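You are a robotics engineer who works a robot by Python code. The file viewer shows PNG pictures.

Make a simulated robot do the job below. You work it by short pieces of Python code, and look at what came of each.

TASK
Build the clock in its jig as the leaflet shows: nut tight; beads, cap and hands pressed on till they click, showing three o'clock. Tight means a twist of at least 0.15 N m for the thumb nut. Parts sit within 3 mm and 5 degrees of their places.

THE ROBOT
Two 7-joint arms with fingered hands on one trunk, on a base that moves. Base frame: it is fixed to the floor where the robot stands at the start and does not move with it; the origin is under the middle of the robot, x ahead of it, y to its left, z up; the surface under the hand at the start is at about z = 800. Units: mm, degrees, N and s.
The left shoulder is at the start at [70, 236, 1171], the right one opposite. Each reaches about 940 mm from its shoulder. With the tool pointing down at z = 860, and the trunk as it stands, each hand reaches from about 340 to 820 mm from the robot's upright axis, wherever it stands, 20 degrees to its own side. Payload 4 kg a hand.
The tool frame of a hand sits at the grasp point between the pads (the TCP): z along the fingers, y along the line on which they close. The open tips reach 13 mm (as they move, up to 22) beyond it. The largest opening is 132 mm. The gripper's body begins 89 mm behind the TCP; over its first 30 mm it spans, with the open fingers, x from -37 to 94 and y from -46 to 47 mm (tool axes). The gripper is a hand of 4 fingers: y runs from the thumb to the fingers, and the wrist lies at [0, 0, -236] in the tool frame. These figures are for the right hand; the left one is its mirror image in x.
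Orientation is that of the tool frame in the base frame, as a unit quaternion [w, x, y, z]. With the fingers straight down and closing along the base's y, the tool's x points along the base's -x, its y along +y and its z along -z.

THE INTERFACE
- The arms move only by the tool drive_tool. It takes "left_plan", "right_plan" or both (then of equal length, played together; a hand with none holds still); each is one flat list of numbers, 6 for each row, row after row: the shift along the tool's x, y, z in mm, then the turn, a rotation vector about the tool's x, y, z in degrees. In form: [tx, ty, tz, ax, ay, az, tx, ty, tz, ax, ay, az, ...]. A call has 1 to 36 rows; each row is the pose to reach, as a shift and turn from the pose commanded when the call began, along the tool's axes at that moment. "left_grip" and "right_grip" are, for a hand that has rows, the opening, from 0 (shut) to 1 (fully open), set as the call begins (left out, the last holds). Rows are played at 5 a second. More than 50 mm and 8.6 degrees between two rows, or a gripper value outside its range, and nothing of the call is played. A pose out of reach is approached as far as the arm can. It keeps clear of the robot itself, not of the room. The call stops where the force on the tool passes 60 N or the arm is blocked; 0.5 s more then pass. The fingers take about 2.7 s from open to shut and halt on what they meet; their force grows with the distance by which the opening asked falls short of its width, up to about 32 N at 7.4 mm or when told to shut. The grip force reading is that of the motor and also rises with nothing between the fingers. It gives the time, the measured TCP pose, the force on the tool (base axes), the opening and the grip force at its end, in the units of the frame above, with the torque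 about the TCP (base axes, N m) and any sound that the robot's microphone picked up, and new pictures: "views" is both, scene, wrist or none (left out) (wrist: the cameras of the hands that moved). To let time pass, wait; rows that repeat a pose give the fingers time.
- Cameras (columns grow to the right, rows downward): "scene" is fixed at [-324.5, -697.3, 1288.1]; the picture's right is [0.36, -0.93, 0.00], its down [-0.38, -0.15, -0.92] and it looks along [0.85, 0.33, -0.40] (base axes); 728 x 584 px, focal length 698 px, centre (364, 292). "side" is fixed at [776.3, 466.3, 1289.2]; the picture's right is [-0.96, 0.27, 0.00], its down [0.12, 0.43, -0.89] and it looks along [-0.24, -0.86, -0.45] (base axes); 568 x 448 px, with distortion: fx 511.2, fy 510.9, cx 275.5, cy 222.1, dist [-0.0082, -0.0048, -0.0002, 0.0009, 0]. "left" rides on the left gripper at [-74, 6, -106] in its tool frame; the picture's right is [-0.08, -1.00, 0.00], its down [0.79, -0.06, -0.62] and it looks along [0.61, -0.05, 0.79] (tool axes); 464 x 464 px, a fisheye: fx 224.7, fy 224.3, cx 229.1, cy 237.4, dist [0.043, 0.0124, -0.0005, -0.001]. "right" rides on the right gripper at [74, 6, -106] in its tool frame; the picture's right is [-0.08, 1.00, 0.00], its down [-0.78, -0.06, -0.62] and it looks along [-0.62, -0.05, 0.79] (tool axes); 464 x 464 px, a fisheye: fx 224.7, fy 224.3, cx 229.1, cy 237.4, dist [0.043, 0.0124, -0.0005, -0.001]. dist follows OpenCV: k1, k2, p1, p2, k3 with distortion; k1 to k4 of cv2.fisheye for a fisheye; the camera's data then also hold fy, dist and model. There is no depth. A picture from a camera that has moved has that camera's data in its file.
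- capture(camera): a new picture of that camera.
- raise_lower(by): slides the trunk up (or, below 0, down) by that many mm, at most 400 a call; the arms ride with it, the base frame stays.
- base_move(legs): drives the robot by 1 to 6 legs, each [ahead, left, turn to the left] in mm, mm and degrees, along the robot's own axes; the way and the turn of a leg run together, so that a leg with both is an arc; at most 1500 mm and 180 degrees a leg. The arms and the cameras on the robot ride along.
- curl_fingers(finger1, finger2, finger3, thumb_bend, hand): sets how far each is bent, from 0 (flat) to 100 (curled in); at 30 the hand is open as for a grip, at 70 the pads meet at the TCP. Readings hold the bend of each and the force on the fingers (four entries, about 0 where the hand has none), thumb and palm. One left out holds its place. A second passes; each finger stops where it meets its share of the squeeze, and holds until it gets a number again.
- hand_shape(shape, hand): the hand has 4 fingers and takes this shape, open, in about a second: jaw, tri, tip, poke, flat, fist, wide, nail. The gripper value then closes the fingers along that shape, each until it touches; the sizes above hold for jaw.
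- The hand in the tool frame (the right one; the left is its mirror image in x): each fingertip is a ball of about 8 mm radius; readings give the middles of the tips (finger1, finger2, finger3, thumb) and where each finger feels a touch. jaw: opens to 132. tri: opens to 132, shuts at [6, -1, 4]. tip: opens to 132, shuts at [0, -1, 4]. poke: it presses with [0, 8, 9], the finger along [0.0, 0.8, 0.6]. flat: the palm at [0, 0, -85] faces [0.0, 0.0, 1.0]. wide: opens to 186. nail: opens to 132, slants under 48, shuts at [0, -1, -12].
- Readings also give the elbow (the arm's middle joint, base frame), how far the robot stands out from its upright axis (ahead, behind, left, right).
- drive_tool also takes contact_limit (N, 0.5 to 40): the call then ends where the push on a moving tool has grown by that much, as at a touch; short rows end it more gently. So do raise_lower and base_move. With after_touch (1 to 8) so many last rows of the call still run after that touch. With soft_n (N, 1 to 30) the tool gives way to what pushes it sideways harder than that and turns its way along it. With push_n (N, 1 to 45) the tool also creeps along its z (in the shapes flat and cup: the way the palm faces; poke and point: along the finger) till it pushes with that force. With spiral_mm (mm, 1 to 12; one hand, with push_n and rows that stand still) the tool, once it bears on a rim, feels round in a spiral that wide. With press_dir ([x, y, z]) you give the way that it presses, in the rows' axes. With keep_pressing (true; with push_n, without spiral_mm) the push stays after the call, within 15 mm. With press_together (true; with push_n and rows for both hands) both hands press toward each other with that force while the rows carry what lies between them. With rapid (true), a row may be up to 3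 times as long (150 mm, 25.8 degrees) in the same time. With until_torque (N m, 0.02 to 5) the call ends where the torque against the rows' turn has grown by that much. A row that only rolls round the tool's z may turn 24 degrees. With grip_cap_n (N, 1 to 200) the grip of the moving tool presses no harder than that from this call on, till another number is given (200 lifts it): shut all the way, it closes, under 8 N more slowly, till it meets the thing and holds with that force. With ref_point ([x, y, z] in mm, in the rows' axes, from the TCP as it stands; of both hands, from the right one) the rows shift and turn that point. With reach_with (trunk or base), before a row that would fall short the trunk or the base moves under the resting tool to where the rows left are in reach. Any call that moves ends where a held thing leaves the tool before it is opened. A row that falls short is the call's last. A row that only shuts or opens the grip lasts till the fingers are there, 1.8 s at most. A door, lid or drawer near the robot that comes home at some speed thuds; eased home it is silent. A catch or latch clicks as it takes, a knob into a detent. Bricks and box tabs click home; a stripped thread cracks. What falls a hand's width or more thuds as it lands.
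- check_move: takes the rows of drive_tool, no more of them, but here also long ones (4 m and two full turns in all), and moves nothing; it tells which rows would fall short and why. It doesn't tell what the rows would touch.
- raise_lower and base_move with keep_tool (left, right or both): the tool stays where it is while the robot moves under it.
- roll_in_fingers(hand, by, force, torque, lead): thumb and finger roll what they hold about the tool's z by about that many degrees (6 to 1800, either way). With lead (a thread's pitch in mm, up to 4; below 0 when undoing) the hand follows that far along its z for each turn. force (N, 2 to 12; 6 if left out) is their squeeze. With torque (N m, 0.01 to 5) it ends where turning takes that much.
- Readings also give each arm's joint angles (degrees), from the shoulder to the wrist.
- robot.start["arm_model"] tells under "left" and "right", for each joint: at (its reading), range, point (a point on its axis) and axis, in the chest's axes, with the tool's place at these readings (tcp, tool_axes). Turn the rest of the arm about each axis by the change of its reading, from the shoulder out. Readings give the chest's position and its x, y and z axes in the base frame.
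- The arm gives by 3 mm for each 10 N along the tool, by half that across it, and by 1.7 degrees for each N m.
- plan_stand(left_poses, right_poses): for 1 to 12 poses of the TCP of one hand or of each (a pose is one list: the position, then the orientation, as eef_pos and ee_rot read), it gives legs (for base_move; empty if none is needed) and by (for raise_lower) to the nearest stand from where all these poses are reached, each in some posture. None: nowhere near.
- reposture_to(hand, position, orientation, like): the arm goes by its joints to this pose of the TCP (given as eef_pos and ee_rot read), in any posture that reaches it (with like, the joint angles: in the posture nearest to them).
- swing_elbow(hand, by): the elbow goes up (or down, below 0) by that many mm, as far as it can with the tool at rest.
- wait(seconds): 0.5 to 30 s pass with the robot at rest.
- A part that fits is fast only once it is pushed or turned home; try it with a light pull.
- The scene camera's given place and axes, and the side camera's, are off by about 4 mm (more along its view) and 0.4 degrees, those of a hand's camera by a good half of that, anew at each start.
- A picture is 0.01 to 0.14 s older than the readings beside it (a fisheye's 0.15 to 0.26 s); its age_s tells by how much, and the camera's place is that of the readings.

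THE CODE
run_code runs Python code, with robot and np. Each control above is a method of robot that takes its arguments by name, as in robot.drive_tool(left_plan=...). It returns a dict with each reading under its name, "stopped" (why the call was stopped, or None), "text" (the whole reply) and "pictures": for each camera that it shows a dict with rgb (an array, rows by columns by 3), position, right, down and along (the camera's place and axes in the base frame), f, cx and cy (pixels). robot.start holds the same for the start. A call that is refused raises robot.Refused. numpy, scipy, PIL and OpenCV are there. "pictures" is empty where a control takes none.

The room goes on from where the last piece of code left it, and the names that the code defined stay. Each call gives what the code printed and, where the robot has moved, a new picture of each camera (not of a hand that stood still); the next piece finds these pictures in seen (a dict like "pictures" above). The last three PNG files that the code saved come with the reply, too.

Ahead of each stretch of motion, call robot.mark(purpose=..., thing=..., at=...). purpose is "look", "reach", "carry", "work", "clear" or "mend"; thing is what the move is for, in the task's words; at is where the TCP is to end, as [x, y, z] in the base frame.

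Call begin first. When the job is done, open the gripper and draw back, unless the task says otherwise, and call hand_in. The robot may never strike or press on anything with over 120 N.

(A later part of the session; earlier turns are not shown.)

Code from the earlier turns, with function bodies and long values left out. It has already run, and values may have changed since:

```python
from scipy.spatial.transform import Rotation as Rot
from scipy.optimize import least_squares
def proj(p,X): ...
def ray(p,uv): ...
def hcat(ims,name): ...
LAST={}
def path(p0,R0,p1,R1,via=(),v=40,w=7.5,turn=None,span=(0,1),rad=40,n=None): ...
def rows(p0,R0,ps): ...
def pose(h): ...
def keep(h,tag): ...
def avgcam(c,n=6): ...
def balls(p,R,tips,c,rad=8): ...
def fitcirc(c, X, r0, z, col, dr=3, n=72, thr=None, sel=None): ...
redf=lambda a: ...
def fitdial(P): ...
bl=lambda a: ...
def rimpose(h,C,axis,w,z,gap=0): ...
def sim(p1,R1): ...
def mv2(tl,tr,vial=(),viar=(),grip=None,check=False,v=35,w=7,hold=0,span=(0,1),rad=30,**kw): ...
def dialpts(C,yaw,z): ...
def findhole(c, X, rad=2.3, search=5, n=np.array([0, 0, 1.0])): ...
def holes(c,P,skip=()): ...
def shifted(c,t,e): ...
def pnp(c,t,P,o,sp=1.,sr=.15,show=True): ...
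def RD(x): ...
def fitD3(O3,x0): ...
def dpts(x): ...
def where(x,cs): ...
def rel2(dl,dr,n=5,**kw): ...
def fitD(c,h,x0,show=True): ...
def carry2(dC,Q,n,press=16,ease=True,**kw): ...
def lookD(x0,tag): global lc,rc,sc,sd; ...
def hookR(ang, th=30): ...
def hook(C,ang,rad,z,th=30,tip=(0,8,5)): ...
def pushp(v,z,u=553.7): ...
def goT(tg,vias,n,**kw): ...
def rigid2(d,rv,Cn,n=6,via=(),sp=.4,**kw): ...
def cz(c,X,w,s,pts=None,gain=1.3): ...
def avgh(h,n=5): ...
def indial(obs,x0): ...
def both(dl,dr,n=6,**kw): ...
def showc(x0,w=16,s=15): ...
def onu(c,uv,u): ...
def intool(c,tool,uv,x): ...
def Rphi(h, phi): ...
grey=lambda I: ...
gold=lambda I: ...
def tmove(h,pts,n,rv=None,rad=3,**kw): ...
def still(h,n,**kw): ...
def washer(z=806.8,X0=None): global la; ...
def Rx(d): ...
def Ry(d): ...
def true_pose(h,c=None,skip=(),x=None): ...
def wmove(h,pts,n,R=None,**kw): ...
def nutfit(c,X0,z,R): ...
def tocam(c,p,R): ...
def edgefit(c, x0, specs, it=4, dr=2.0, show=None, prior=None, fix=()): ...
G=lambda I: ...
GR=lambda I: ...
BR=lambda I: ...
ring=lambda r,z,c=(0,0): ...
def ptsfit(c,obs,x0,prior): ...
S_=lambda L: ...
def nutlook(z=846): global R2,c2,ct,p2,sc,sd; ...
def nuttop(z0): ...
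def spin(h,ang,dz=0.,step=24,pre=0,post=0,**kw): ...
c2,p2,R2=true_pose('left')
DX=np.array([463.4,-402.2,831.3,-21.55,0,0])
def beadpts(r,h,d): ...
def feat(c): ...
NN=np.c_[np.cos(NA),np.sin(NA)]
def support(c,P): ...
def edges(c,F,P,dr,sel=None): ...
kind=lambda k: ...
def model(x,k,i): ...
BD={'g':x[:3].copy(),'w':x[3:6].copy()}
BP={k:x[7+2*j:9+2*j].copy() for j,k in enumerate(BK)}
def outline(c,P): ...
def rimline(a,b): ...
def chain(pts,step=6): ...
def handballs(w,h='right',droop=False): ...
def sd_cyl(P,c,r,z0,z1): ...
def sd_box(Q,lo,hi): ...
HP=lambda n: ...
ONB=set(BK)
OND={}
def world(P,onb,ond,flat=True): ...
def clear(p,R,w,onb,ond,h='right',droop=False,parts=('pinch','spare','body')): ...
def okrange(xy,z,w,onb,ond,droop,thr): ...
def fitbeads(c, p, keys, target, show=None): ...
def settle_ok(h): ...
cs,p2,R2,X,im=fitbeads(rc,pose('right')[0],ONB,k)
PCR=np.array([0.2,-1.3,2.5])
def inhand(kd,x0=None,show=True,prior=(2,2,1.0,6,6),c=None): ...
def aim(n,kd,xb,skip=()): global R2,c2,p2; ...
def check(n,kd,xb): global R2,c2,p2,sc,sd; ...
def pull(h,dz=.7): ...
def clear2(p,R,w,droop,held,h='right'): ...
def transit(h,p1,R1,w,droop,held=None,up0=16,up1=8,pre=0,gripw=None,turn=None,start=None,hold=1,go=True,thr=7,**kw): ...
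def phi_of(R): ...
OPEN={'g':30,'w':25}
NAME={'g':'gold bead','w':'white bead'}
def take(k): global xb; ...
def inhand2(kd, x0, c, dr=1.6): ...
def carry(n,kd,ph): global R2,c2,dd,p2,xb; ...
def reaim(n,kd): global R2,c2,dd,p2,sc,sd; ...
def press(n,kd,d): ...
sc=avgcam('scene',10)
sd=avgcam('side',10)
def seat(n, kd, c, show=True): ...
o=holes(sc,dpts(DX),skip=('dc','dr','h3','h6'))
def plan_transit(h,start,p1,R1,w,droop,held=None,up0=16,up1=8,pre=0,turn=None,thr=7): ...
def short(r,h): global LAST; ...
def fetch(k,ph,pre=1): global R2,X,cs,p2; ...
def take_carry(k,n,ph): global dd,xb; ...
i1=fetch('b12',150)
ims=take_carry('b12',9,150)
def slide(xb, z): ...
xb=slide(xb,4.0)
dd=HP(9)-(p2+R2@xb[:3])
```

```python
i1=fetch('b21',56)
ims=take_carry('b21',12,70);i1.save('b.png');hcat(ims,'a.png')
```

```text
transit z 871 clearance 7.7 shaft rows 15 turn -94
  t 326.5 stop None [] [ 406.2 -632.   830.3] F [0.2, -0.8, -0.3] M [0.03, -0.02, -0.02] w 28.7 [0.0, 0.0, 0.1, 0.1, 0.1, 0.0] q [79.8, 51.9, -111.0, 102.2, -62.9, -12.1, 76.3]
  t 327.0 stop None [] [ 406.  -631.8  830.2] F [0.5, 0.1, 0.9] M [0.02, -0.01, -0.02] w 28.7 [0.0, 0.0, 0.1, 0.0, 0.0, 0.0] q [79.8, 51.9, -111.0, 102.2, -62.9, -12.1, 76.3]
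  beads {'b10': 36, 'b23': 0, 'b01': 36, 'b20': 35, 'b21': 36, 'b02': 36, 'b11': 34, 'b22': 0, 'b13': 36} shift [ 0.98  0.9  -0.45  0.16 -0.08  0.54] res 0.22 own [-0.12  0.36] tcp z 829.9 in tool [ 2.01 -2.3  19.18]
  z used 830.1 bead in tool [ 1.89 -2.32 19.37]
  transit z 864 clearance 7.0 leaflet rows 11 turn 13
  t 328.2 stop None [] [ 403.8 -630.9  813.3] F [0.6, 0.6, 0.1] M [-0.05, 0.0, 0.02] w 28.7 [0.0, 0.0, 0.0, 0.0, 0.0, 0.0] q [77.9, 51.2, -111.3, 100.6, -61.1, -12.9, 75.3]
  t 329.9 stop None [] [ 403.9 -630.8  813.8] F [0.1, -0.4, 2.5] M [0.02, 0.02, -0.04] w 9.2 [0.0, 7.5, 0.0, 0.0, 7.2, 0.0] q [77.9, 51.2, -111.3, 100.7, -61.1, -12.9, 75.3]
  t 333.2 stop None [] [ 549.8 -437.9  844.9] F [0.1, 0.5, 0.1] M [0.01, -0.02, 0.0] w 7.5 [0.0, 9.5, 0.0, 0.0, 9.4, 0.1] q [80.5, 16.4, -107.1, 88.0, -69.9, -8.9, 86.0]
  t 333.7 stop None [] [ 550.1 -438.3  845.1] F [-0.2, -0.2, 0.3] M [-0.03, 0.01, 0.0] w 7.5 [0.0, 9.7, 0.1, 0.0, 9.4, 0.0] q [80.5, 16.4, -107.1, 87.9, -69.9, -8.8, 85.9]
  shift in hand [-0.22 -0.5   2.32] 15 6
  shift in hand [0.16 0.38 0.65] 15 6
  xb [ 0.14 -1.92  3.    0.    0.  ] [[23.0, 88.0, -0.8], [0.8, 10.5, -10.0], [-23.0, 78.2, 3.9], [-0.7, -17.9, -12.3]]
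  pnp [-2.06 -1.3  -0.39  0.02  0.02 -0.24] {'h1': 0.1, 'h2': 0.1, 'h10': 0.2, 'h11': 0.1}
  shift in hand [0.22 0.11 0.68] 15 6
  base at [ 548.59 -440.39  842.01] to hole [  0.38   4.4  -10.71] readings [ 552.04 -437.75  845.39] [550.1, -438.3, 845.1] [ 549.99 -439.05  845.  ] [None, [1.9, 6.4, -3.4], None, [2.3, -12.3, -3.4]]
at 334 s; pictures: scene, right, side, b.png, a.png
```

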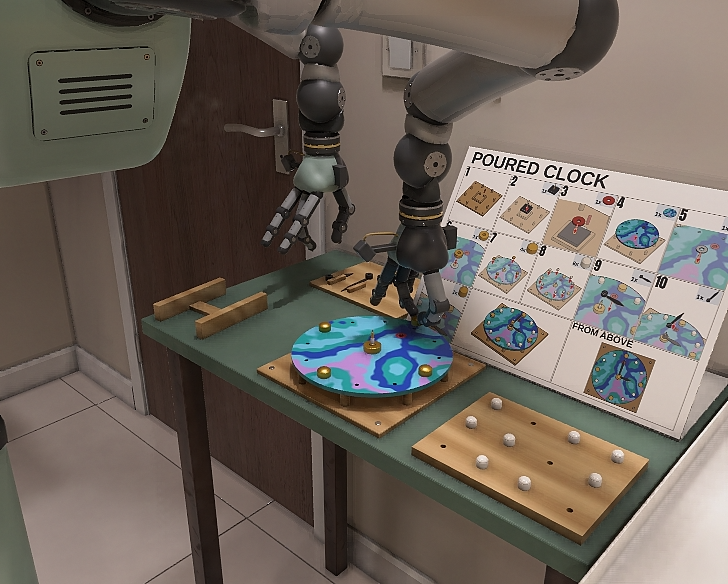

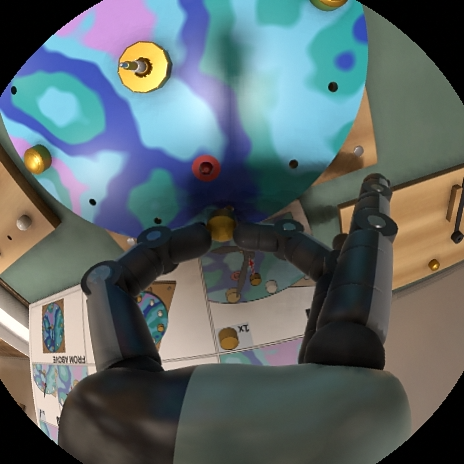

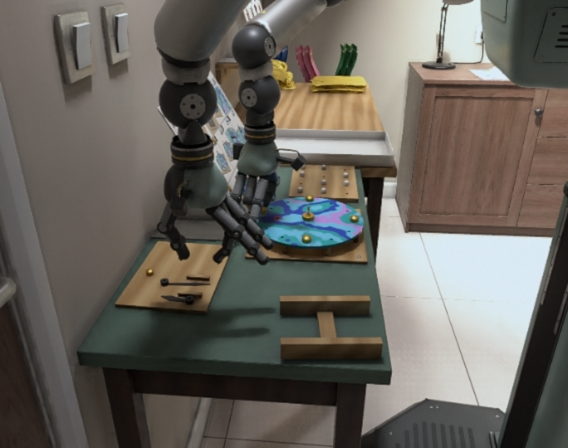

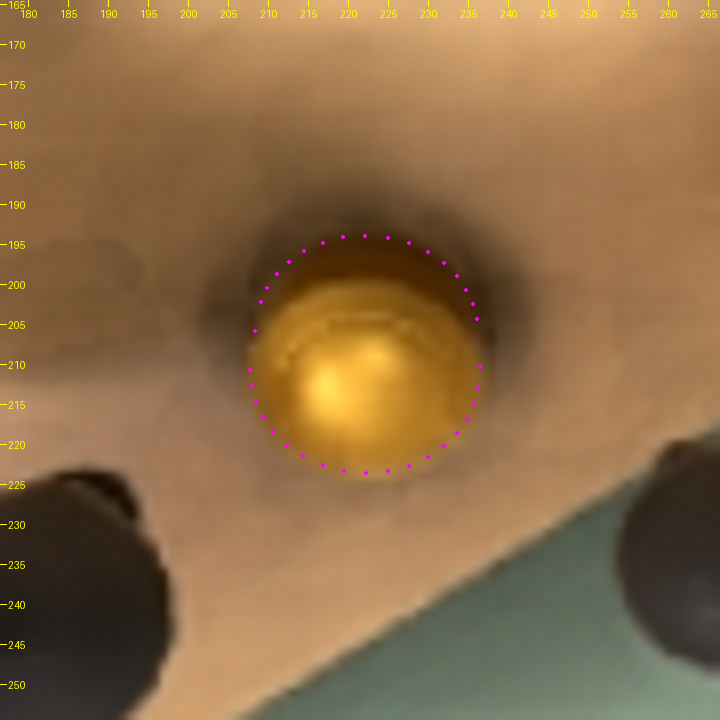

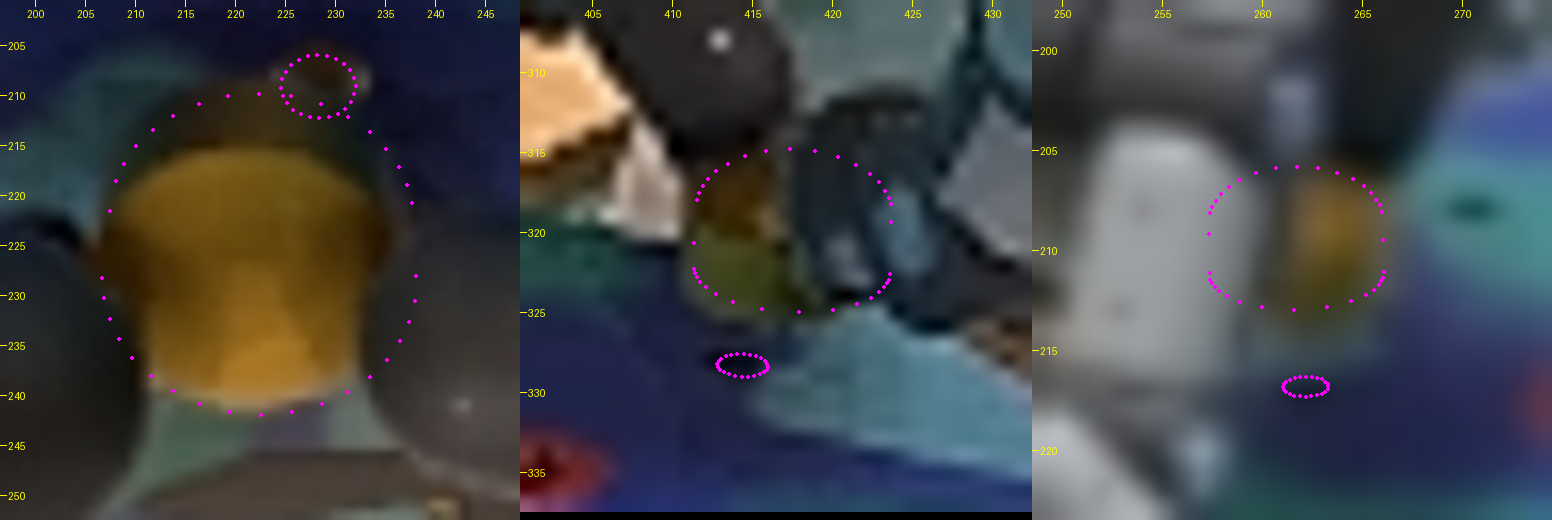

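```python
xb=np.array([-0.2,-2.5,4.8,0,0]);dd=HP(12)-(p2+R2@xb[:3]);print(xb,dd)
def press(n,kd,d):
    robot.mark(purpose='work',thing=NAME[kd],at=(p2+d).round(1).tolist())
    assert np.hypot(*d[:2])<5.5 and -15<d[2]<-7,d
    r=wmove('right',[d*[1,1,0]+[0,0,-1.2],d+[0,0,-2.5]],9,R=R2,rad=1,contact_limit=3.5)
    snap='heard' in r['text'];print('  SNAP' if snap else '  no snap',[l for l in r['text'].split('\n') if 'heard' in l])
    if snap:
        r=pull('right',.8);f=r['right_mean force'][2]
        if f<-.6 and 'heard' not in r['text']:OND[n]=kd
    check(n,kd,xb)
    return n in OND
print(press(12,'g',dd))
```

```text
[-0.2 -2.5  4.8  0.   0. ] [ 0.51  5.07 -8.91]
t 336.2 stopped stopped in row 9 (right hand): the force on the tool changed by as much as was asked; the commanded pose now lies on the row's line, as far along as the tool got ["right joints allow a turn about the tool's z of: [90.0, -280.0]", 'heard: snap', "stopped in row 9 (right hand): the force on the tool changed by as much as was asked; the commanded pose now lies on the row's line, as far along as the tool got"]
  right [ 551.4 -432.7  836.8] psi 138.4 z [0.002, -0.005, -1.0] F [0.6, -0.2, -1.4] M [-0.01, 0.01, -0.01] w 7.5 gf 9.9 ff [0.0, 9.7, 0.0, 0.1, 9.2, 0.0]
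   tips [[23.0, 88.0, -0.8], [0.8, 10.5, -10.0], [-23.0, 78.2, 3.9], [-0.7, -17.9, -12.3]] [None, [0.2, 6.3, -2.8], None, [1.8, -12.0, -3.2]]
  SNAP ['heard: snap']
t 337.1 stopped None ["right joints allow a turn about the tool's z of: [90.0, -280.0]"]
  right [ 552.  -432.5  837.6] psi 138.4 z [0.002, -0.005, -1.0] F [0.9, -0.9, -1.5] M [-0.02, 0.0, 0.01] w 7.4 gf 9.8 ff [0.1, 9.6, 0.1, 0.1, 9.3, 0.0]
   mean force [0.77, -0.91, -1.34] [None, [0.9, 6.5, -3.4], None, [1.7, -12.3, -2.9]]
  pnp [-1.34 -2.04 -0.1   0.02  0.01 -0.65] {'h2': 0.1, 'h10': 0.2, 'h11': 0.2}
  base (if unmoved in hand) at [ 549.68 -436.4   831.15] to hole [-0.71  0.41  0.15]
True
at 337 s; pictures: scene, right, side, a.png
```

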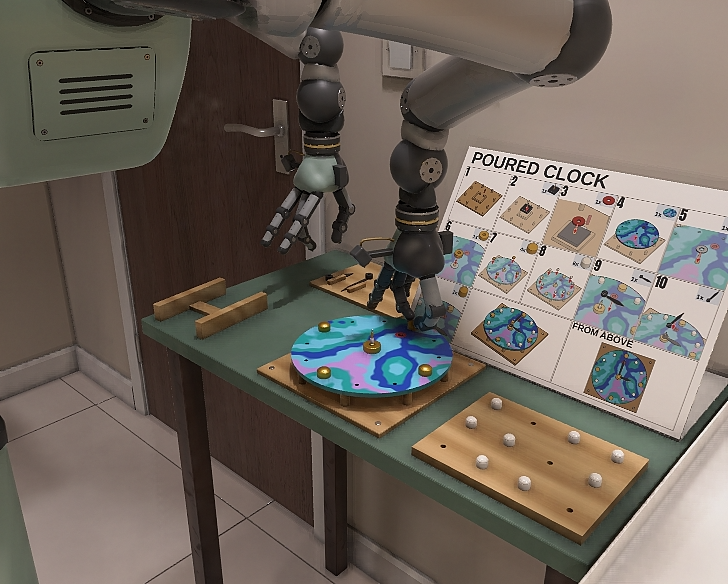

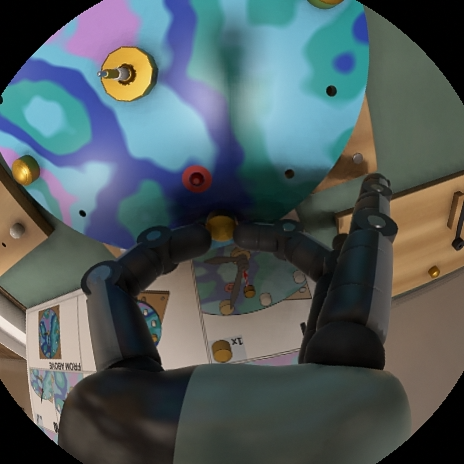

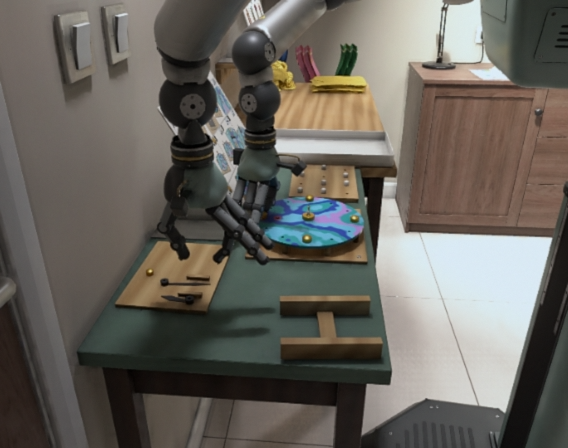

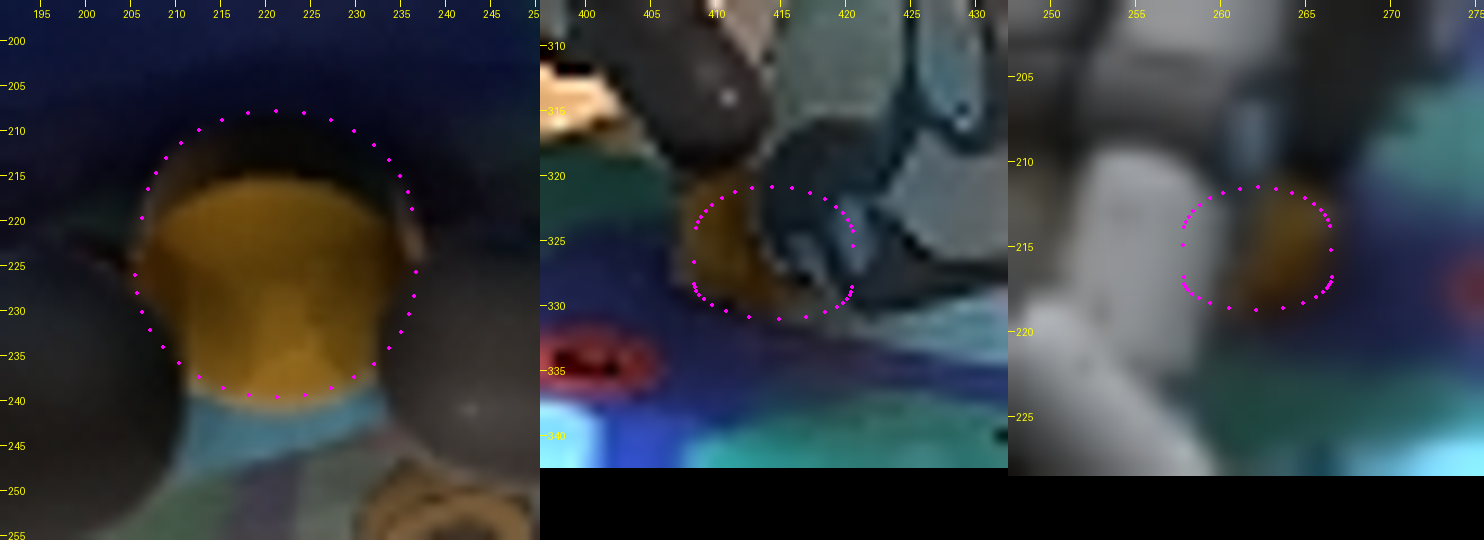

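```python
UP={'g':.8,'w':.8}
def dialpose(h,skip=(),w=None,show=True,c=None):
    # hand pose relative to the dial from open holes and seated beads
    c=avgh(h,3) if c is None else c;p,R=pose(h);P=dpts(DX);F=feat(c)
    o=holes(c,P,skip=['dc','dr']+['h%d'%m for m in OND]+list(skip));ks=list(o);e=np.zeros(6)
    if len(ks)>=2:_,e=pnp(c,p,P,o,sp=1.2,show=False)
    H=handballs(LAST[h+'_grip_width']+8,h,True);H=np.r_[H['pinch'],H['spare']];HB=p+H[:,:3]@R.T
    def free(pt,L,cs):
        d=ray(cs,pt);v=HB-cs['position'];t=v@d
        return not np.any((np.linalg.norm(v-t[:,None]*d,axis=1)<H[:,3]+2.0)&(t<L))
    def inview(X):
        q=proj(c,X)[0];return np.hypot(q[0]-230,q[1]-235)<250 and 12<q[0]<452 and 12<q[1]<345
    Pm={m:HP(m)+[0,0,UP[kd]]+beadpts(*BD[kd]) for m,kd in OND.items() if inview(HP(m)+[0,0,5])}
    for dr in((3,2) if len(ks)>=2 else (5,3,2)):
        cs=shifted(c,p,e);E={m:edges(cs,F,Pm[m],dr,sel=lambda n,pt:free(pt+2*n,np.linalg.norm(HP(m)-cs['position']),cs)) for m in Pm}
        E={m:v for m,v in E.items() if (~np.isnan(v)).sum()>=16}
        def f(e):
            cs=shifted(c,p,e);r=[(support(cs,Pm[m])[0]-.2-v)[~np.isnan(v)]/1.2 for m,v in E.items()]
            if ks:r.append(((proj(cs,np.array([P[k] for k in ks]))-np.array([o[k] for k in ks]))/.25).ravel())
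            return np.concatenate(r+[e[:3]/1.2,e[3:]/[.1,.1,.3]])
        s=least_squares(f,e,loss='soft_l1');e=s.x
    cs=shifted(c,p,e)
    if show:
        rb={}
        for m,v in E.items():
            ok=~np.isnan(v);rb[m]=np.linalg.lstsq(np.c_[NN[ok],np.ones(ok.sum())],(v-support(cs,Pm[m])[0])[ok],rcond=None)[0][:2].round(1).tolist()
        print('  dialpose',e,{k:(o[k]-proj(cs,P[k])[0]).round(1).tolist() for k in ks},rb)
    return cs,p+e[:3],Rot.from_rotvec(np.radians(e[3:])).as_matrix()@R,c
def reaim(n,kd):
    global c2,p2,R2,dd,sc,sd
    c2,p2,R2,c=dialpose('right')
    B=p2+R2@xb[:3];dd=HP(n)-B;print('  base at',B,'to hole',dd,'readings z',pose('right')[0][2],LAST['right_eef_pos'][2],p2[2],LAST.get('right_touch'))
    sc=avgcam('scene');sd=avgcam('side');S=B+beadpts(*BD[kd]);H=ring(2.3,831.3,HP(n))
    return [cz(c2,B+R2[:,2]*2,26,10,pts=np.r_[outline(c2,S),H],gain=1.6),cz(sc,B,16,16,gain=1.4,pts=np.r_[outline(sc,S),H]),cz(sd,B,13,20,gain=1.6,pts=np.r_[outline(sd,S),H])]
def check(n,kd,xb):
    global c2,p2,R2,sc,sd
    keepn=OND.pop(n,None);c2,p2,R2,c=dialpose('right',skip=['h%d'%n],show=False)
    if keepn:OND[n]=keepn
    B=p2+R2@xb[:3];print('  base (if unmoved in hand) at',B,'to hole',HP(n)-B)
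    sc=avgcam('scene');sd=avgcam('side');S=HP(n)+[0,0,UP[kd]]+beadpts(*BD[kd])
    hcat([cz(c2,HP(n)+[0,0,5],26,9,pts=outline(c2,S),gain=1.6),cz(sc,HP(n)+[0,0,5],16,14,pts=outline(sc,S),gain=1.4),cz(sd,HP(n)+[0,0,5],13,17,pts=outline(sd,S),gain=1.5)],'c.png')
def take_carry(k,n,ph):
    global xb,dd
    kd=kind(k);t=R2.T@(X-p2);d=t-PCR;assert np.hypot(*d[:2])<5 and 12<d[2]<20,d
    ONB.discard(k);xb=np.array([0.,-2.,3.2,0,0])
    Rb=Rphi('r',ph);tg=np.r_[HP(n)[:2],846.]-Rb@xb[:3]
    held=np.array([[*xb[:2],xb[2]-4,BD[kd][0]],[*xb[:2],xb[2]+3,3]])
    a=plan_transit('right',(p2+R2@d,R2),tg,Rb,18 if kd=='g' else 13,True,held=held,up0=14,up1=6,thr=5.5)
    ps=path(np.zeros(3),np.eye(3),d,np.eye(3),[d*[1,1,.3]],rad=3,n=4)
    r=short(robot.drive_tool(right_plan=rows(np.zeros(3),np.eye(3),ps),contact_limit=3),'right');assert not r['stopped']
    r=short(robot.drive_tool(right_plan=[0.]*12,right_grip=0,grip_cap_n=9),'right');print('  ',r['right_fingertips'],r.get('right_touch'))
    assert r['right_finger forces'][1]>4 and abs(r['right_grip_width']-(2*BD[kd][0]-8))<3.5,'grip looks wrong'
    robot.mark(purpose='carry',thing=NAME[kd],at=(tg-[0,0,14]).round(1).tolist())
    r=short(robot.drive_tool(**a),'right');assert not r['stopped']
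    short(robot.wait(seconds=0.5),'right')
    c=avgh('right',3)
    for dr in(3.,1.6):
        s=inhand2(kd,xb,c,dr);xb[:2]+=s[:2]
    print('  xb',xb,LAST['right_fingertips'])
    return reaim(n,kd)
PCR=np.array([0.1,-1.5,2.0])
i1=fetch('b22',50)
sc=avgcam('scene',8);P=dpts(DX);o=holes(sc,P,skip=['dc']+['h%d'%m for m in OND]);ks=list(o)
s=least_squares(lambda y:(proj(sc,np.array([dpts(np.r_[y[:2],831.5,y[2],0,0])[k] for k in ks]))-np.array([o[k] for k in ks])).ravel(),DX[[0,1,3]],loss='soft_l1',f_scale=.2);print('dial',s.x,ks)
DX[[0,1,3]]=s.x
ims=take_carry('b22',11,55);i1.save('b.png');hcat(ims,'a.png')
```

```text
transit z 861 clearance 6.8 leaflet rows 13 turn -19
  t 341.5 stop None [] [ 384.7 -679.5  829.4] F [0.3, -0.3, -0.6] M [0.04, 0.03, 0.01] w 25.2 [0.0, 0.1, 0.1, 0.1, 0.0, 0.0] q [79.5, 57.8, -110.3, 99.8, -61.6, -10.3, 74.3]
  t 342.0 stop None [] [ 384.2 -679.   829. ] F [-0.5, 0.5, 0.2] M [-0.01, 0.02, 0.02] w 25.2 [0.0, 0.0, 0.0, 0.1, 0.1, 0.0] q [79.5, 57.8, -110.3, 99.8, -61.7, -10.3, 74.4]
  beads {'b10': 31, 'b23': 11, 'b01': 29, 'b20': 33, 'b02': 36, 'b11': 36, 'b22': 36, 'b13': 35} shift [-0.24 -0.69  0.62  0.14 -0.21  0.48] res 0.21 own [0.12 0.19] tcp z 828.7 in tool [-0.75 -2.07 18.  ]
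  z used 828.7 bead in tool [-0.69 -2.06 17.91]
dial [ 463.25 -401.45  -20.89] ['h1', 'h2', 'h4', 'h5', 'h7', 'h8', 'h10', 'h11']
  transit z 866 clearance 7.7 leaflet rows 13 turn 5
  t 343.7 stop None [] [ 383.3 -679.9  811.5] F [0.3, 0.7, -1.5] M [-0.01, -0.03, -0.02] w 25.2 [0.0, 0.1, 0.0, 0.0, 0.0, 0.1] q [77.5, 57.0, -110.6, 97.8, -59.6, -10.8, 73.2]
  t 345.6 stop None [] [ 383.1 -681.2  812.9] F [0.3, -0.2, 3.0] M [0.01, 0.0, -0.01] w 6.7 [0.0, 7.1, 0.0, 0.0, 7.2, 0.1] q [77.5, 57.0, -110.6, 97.8, -59.7, -10.7, 73.3]
   [[23.4, 90.2, -2.9], [-0.3, 10.3, -11.3], [-22.7, 91.0, -3.1], [-0.1, -14.5, -13.0]] [None, [0.9, 3.4, -5.1], None, [0.7, -8.7, -5.0]]
  t 349.3 stop None [] [ 555.1 -386.7  846.6] F [-0.4, 0.6, -0.5] M [-0.01, -0.01, -0.01] w 5.4 [0.0, 7.1, 0.0, 0.0, 6.9, 0.1] q [81.0, 9.6, -108.4, 86.8, -69.8, -8.0, 106.6]
  t 349.8 stop None [] [ 555.1 -386.8  846.6] F [0.4, -0.2, 0.7] M [-0.03, -0.03, 0.01] w 5.4 [0.0, 7.1, 0.0, 0.0, 6.9, 0.0] q [81.0, 9.6, -108.4, 86.8, -69.8, -8.0, 106.6]
  shift in hand [-0.49  0.16 -0.55] 15 5
  shift in hand [ 0.01 -0.02 -0.5 ] 15 5
  xb [-0.48 -1.85  3.2   0.    0.  ] [[23.5, 77.9, 2.1], [-0.3, 10.3, -11.3], [-23.1, 86.9, 0.2], [0.0, -14.7, -12.4]]
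  dialpose [-1.05 -0.34  1.27  0.08 -0.07 -0.03] {'h10': [0.6, 0.1], 'h11': [-0.0, -0.6]} {3: [-0.3, 0.2], 9: [-0.2, 0.0]}
  base at [ 554.12 -387.72  842.45] to hole [ -0.03   0.84 -11.15] readings z 844.3765961980405 846.6 845.6500096261167 [None, [0.5, 4.3, -3.5], None, [0.0, -7.8, -4.6]]
at 350 s; pictures: scene, right, side, b.png, a.png
```

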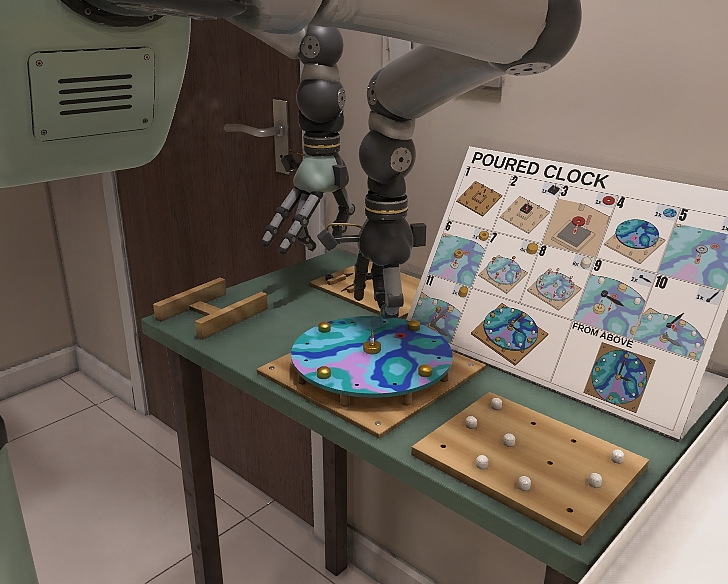

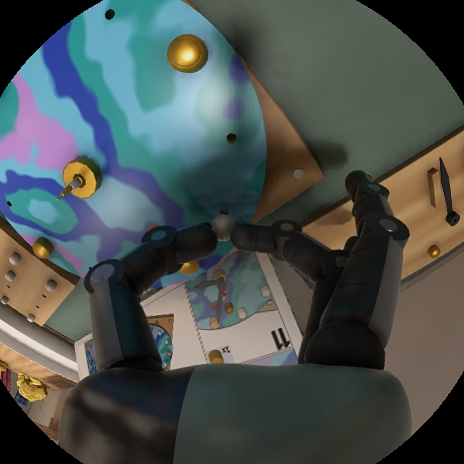

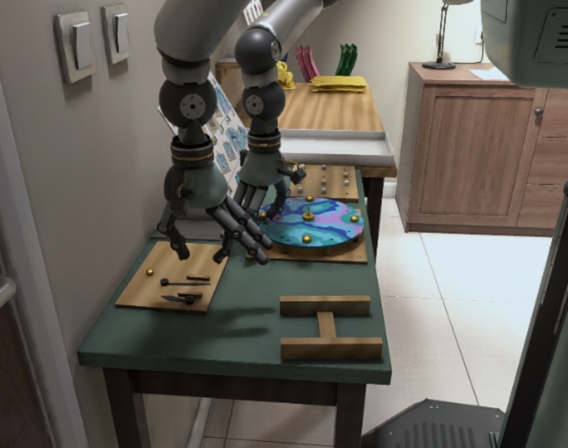

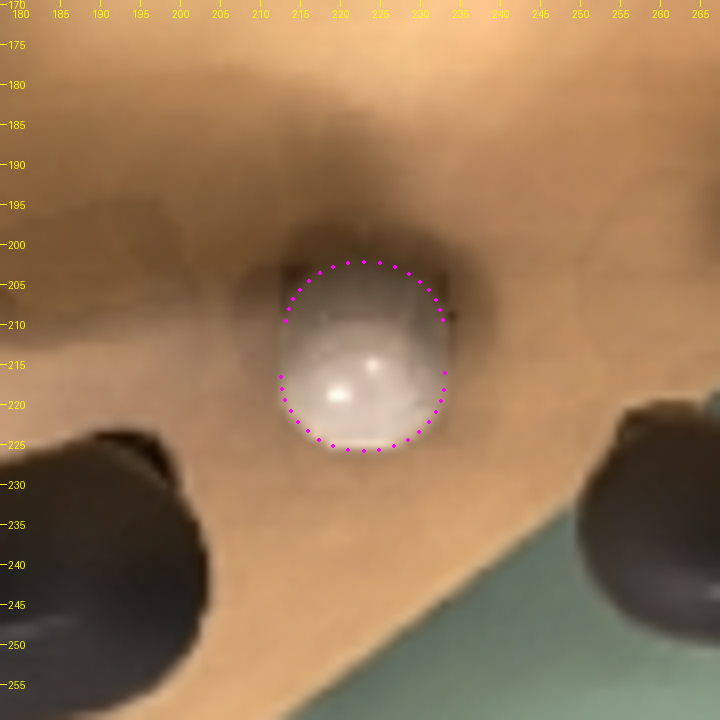

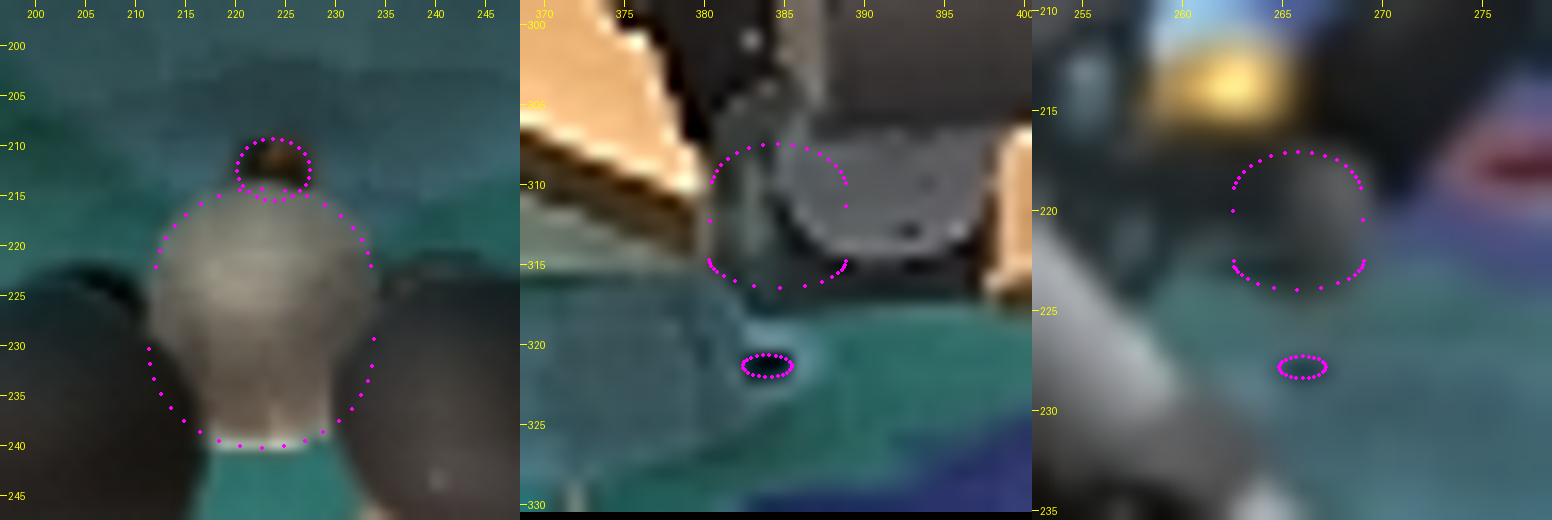

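```python
c2,p2,R2,c=dialpose('right',skip=['h11']);dd=HP(11)-(p2+R2@xb[:3]);print(dd)
print(press(11,'w',dd))
```

```text
dialpose [-1.15 -0.38  0.77  0.06 -0.02 -0.05] {'h10': [0.4, -0.1]} {3: [-0.2, 0.1], 9: [-0.2, 0.1]}
[  0.07   0.89 -10.65]
t 351.9 stopped None ["right joints allow a turn about the tool's z of: [70.0, -300.0]", 'heard: snap']
  right [ 555.8 -387.4  835.3] psi 123.6 z [-0.001, -0.002, -1.0] F [1.3, 0.3, 0.2] M [0.0, 0.0, -0.02] w 5.4 gf 9.3 ff [0.0, 8.4, 0.0, 0.1, 7.0, 0.0]
   tips [[23.5, 77.9, 2.1], [-0.3, 10.3, -11.3], [-23.1, 86.9, 0.2], [0.0, -14.7, -12.4]] [None, [1.4, 4.5, -4.2], None, [-0.1, -8.0, -3.9]]
  SNAP ['heard: snap']
t 352.8 stopped None ["right joints allow a turn about the tool's z of: [70.0, -300.0]"]
  right [ 555.8 -387.5  835.2] psi 123.5 z [-0.003, -0.001, -1.0] F [1.6, -0.3, 1.1] M [0.02, 0.02, 0.02] w 5.4 gf 8.7 ff [0.0, 8.9, 0.0, 0.1, 6.7, 0.0]
   mean force [1.55, 0.23, 1.79] [None, [1.4, 3.6, -4.7], None, [0.2, -7.5, -4.1]]
  base (if unmoved in hand) at [ 554.38 -387.63  830.82] to hole [-0.29  0.75  0.48]
False
at 353 s; pictures: scene, right, side, c.png
```

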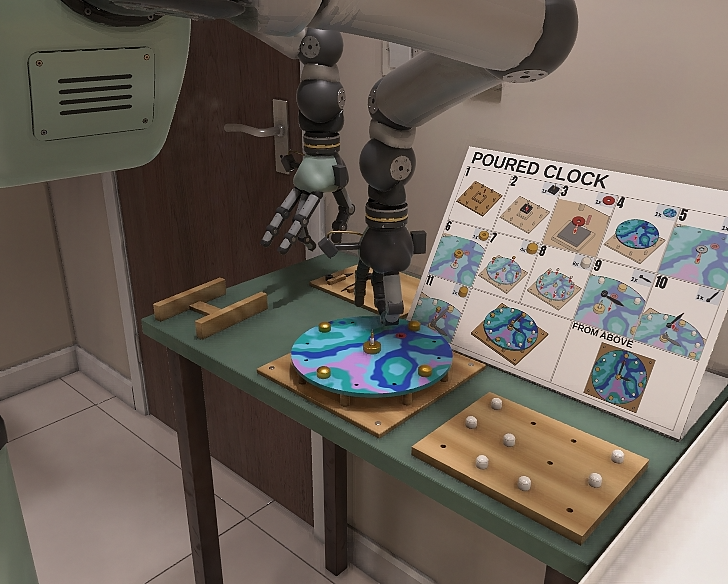

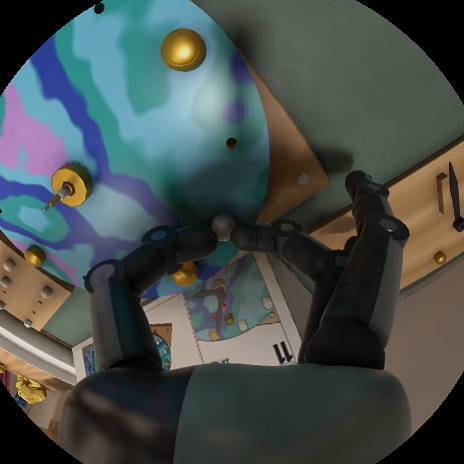

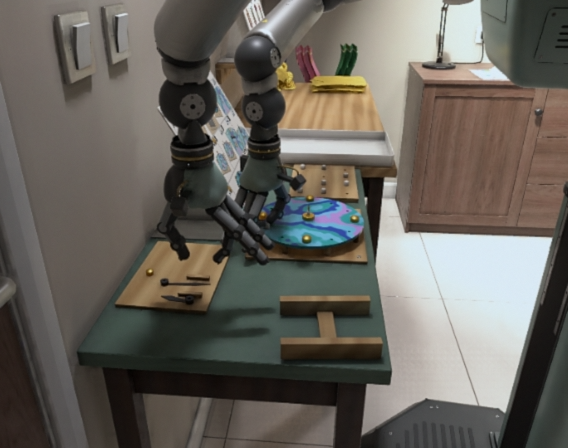

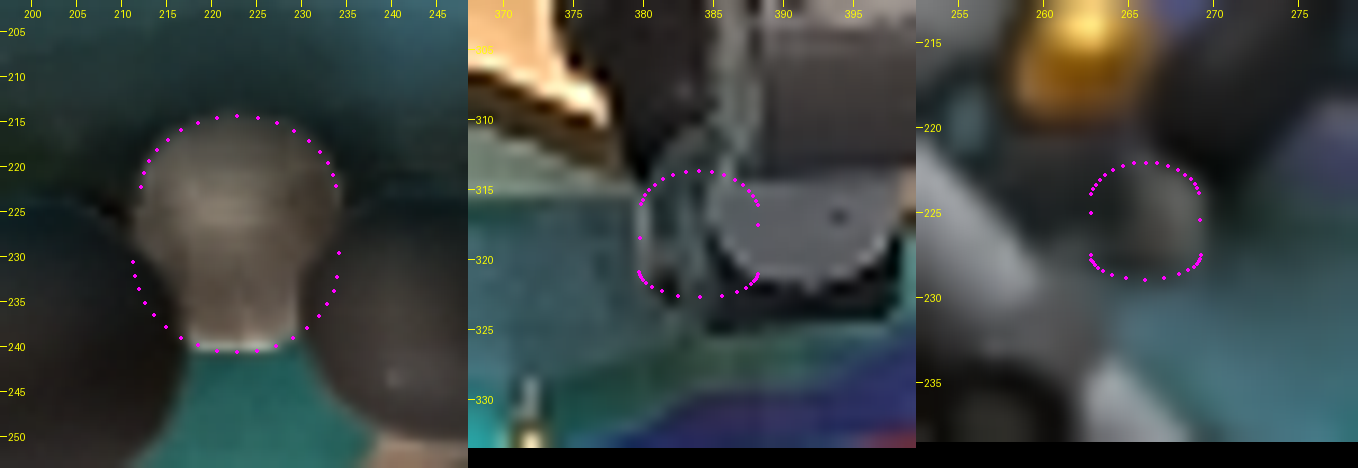

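```python
r=pull('right',1.6)
if r['right_mean force'][2]<-.6 and 'heard' not in r['text']:OND[11]='w'
check(11,'w',xb);print(OND)
def press(n,kd,d):
    robot.mark(purpose='work',thing=NAME[kd],at=(p2+d).round(1).tolist())
    assert np.hypot(*d[:2])<5.5 and -19<d[2]<-7,d
    r=wmove('right',[d*[1,1,0]+[0,0,-1.5],d+[0,0,-3.]],9,R=R2,rad=1,contact_limit=3.5)
    snap='heard' in r['text'];print('  SNAP' if snap else '  no snap',[l for l in r['text'].split('\n') if 'heard' in l])
    if snap:
        r=pull('right',.9 if r['stopped'] else 2.8);f=r['right_mean force'][2]
        if f>-.6 and 'heard' not in r['text']:r=pull('right',min(2,.8+.5*max(f,0)));f=r['right_mean force'][2]
        if f<-.6 and 'heard' not in r['text']:OND[n]=kd
    check(n,kd,xb)
    return n in OND
```

```text
t 353.7 stopped None ["right joints allow a turn about the tool's z of: [70.0, -300.0]"]
  right [ 555.8 -386.4  835.6] psi 123.5 z [-0.003, -0.001, -1.0] F [-0.5, -0.7, -1.2] M [0.04, -0.02, 0.0] w 5.3 gf 9.1 ff [0.0, 7.0, 0.0, 0.0, 6.9, 0.1]
   mean force [0.23, 0.18, -1.6] [None, [0.9, 3.9, -3.7], None, [-0.1, -7.8, -3.7]]
  base (if unmoved in hand) at [ 554.49 -387.57  831.2 ] to hole [-0.4   0.69  0.1 ]
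{3: 'g', 6: 'g', 9: 'g', 12: 'g', 11: 'w'}
at 354 s; pictures: scene, side, c.png
```

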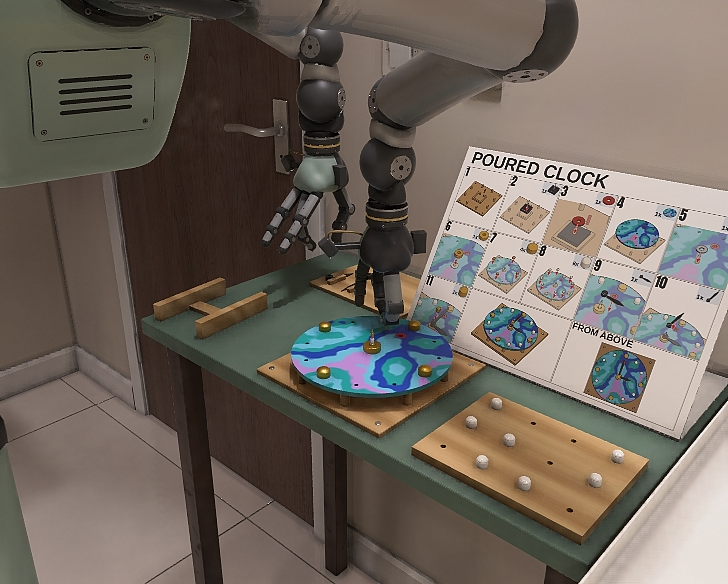

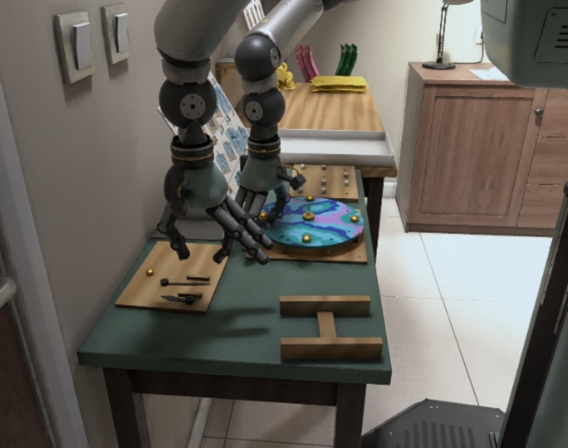

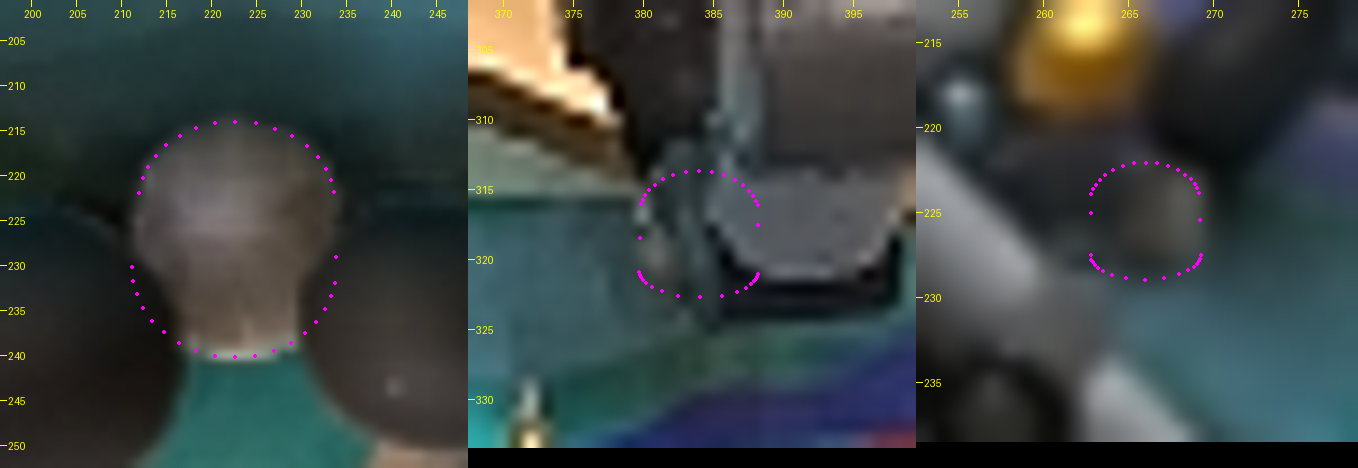

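```python
def reaim(n,kd):
    global c2,p2,R2,dd,sc,sd
    c2,p2,R2,c=dialpose('right',skip=['h%d'%n])
    if (p2+R2@xb[:3])[2]-831.3>15.5:c2,p2,R2,c=dialpose('right',c=c)
    B=p2+R2@xb[:3];dd=HP(n)-B;print('  base at',B,'to hole',dd,'readings z',pose('right')[0][2],LAST['right_eef_pos'][2],p2[2],LAST.get('right_touch'))
    sc=avgcam('scene');sd=avgcam('side');S=B+beadpts(*BD[kd]);H=ring(2.3,831.3,HP(n))
    return [cz(c2,B+R2[:,2]*2,26,9,pts=np.r_[outline(c2,S),H],gain=1.6),cz(sc,B,16,14,gain=1.4,pts=np.r_[outline(sc,S),H]),cz(sd,B,13,17,gain=1.6,pts=np.r_[outline(sd,S),H])]
def refit_dial():
    sc=avgcam('scene',6);P=dpts(DX);o=holes(sc,P,skip=['dc']+['h%d'%m for m in OND]);ks=list(o)
    if len(ks)<4:return
    s=least_squares(lambda y:np.r_[(proj(sc,np.array([dpts(np.r_[y[:2],831.5,y[2],0,0])[k] for k in ks]))-np.array([o[k] for k in ks])).ravel(),(y-DX[[0,1,3]])*[.2,.2,.4]],DX[[0,1,3]],loss='soft_l1',f_scale=.2);print('  dial',s.x,ks);DX[[0,1,3]]=s.x
def cycle(k,ph0,n,ph1):
    i1=fetch(k,ph0);refit_dial()
    ims=take_carry(k,n,ph1);hcat([i1.resize((468,468))]+ims,'a.png')
    assert np.hypot(xb[0]+.3,xb[1]+2)<1.5 and 3.5<LAST['right_grip_width']<7.5,'look first'
    ok=press(n,kind(k),dd);print('done' if ok else 'NOT DONE',n);return ok
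cycle('b23',50,10,55)
```

```text
transit z 870 clearance 6.9 leaflet rows 16 turn -5
  t 358.6 stop None [] [ 365.3 -729.4  829. ] F [0.0, 0.1, 0.0] M [-0.03, -0.02, 0.01] w 24.4 [0.0, 0.0, 0.2, 0.0, 0.0, 0.0] q [83.9, 61.2, -116.1, 95.7, -58.7, -6.1, 67.4]
  t 359.1 stop None [] [ 365.8 -729.5  828.5] F [-1.0, 0.9, -1.0] M [0.0, -0.02, 0.01] w 24.4 [0.0, 0.0, 0.0, 0.0, 0.1, 0.0] q [83.8, 61.2, -116.1, 95.6, -58.6, -6.1, 67.3]
  beads {'b23': 36, 'b13': 31} shift [ 0.44  0.63 -0.22  0.02  0.04  0.1 ] res 0.23 own [ 0.01 -0.07] tcp z 828.1 in tool [ 0.84 -0.93 17.4 ]
  z used 828.3 bead in tool [ 0.74 -0.94 17.55]
  dial [ 463.11 -401.61  -21.24] ['h1', 'h2', 'h4', 'h5', 'h7', 'h8', 'h10', 'dr']
  transit z 861 clearance 7.2 h11 rows 15 turn 5
  t 360.9 stop None [] [ 367.4 -729.2  815.8] F [0.0, -0.6, -1.1] M [0.01, 0.0, 0.01] w 24.4 [0.0, 0.1, 0.0, 0.0, 0.0, 0.0] q [82.0, 60.0, -116.1, 94.0, -57.1, -6.4, 66.9]
  t 362.8 stop None [] [ 367.4 -728.3  816.4] F [-0.5, 1.2, -0.5] M [-0.01, 0.02, -0.05] w 3.7 [0.0, 8.9, 0.1, 0.0, 9.1, 0.1] q [82.0, 60.0, -116.1, 94.1, -57.1, -6.4, 67.0]
   [[22.6, 91.2, -3.6], [-0.2, 9.6, -9.7], [-23.4, 87.3, -0.3], [-0.2, -15.2, -12.9]] [None, [0.7, 4.4, -3.2], None, [0.1, -9.4, -2.5]]
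  t 366.8 stop None [] [ 536.8 -341.7  849.7] F [-0.2, 0.5, 0.3] M [0.01, 0.01, -0.03] w 3.7 [0.0, 8.1, 0.0, 0.0, 8.0, 0.1] q [79.7, 6.4, -107.2, 90.9, -71.8, -11.1, 113.4]
  t 367.3 stop None [] [ 536.8 -341.7  849.7] F [0.5, -0.5, 0.2] M [0.0, -0.01, -0.01] w 3.7 [0.0, 8.0, 0.0, 0.0, 8.1, 0.1] q [79.6, 6.4, -107.2, 90.9, -71.8, -11.1, 113.4]
  shift in hand [ 0.94  0.03 -0.2 ] 15 5
  shift in hand [ 0.01  0.04 -0.25] 15 5
  xb [ 0.95 -1.93  3.2   0.    0.  ] [[22.8, 77.6, 4.1], [-0.2, 9.6, -9.7], [-23.1, 88.8, -0.8], [-0.2, -15.2, -12.9]]
  dialpose [-0.53 -0.05  0.53  0.01 -0.02  0.32] {'h1': [-0.1, -0.1], 'h4': [0.1, 0.1], 'h7': [0.0, -0.1], 'h8': [0.1, -0.5]} {3: [-0.1, 0.3], 9: [-0.2, 0.4], 12: [0.0, -0.0], 11: [0.1, -0.2]}
  base at [ 534.19 -341.69  845.98] to hole [  0.65  -2.32 -14.68] readings z 848.6534997813201 849.7 849.1863693260317 [None, [0.6, 4.9, -3.4], None, [0.5, -8.9, -2.9]]
t 369.0 stopped stopped in row 6 (right hand): the force on the tool changed by as much as was asked; the commanded pose now lies on the row's line, as far along as the tool got ["right joints allow a turn about the tool's z of: [60.0, -300.0]", "stopped in row 6 (right hand): the force on the tool changed by as much as was asked; the commanded pose now lies on the row's line, as far along as the tool got"]
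  right [ 538.4 -344.2  842.2] psi 123.8 z [0.003, -0.004, -1.0] F [0.1, -0.4, 0.5] M [-0.03, -0.01, -0.03] w 3.9 gf 9.2 ff [0.0, 8.7, 0.1, 0.0, 8.5, 0.0]
   tips [[22.8, 77.6, 4.1], [-0.2, 9.6, -9.7], [-23.1, 88.8, -0.8], [-0.2, -15.2, -12.9]] [None, [0.9, 3.7, -2.1], None, [0.1, -9.6, -2.9]]
  no snap []
  base (if unmoved in hand) at [ 534.98 -343.73  837.94] to hole [-0.14 -0.28 -6.64]
NOT DONE 10
at 369 s; pictures: scene, right, side, a.png, c.png
```

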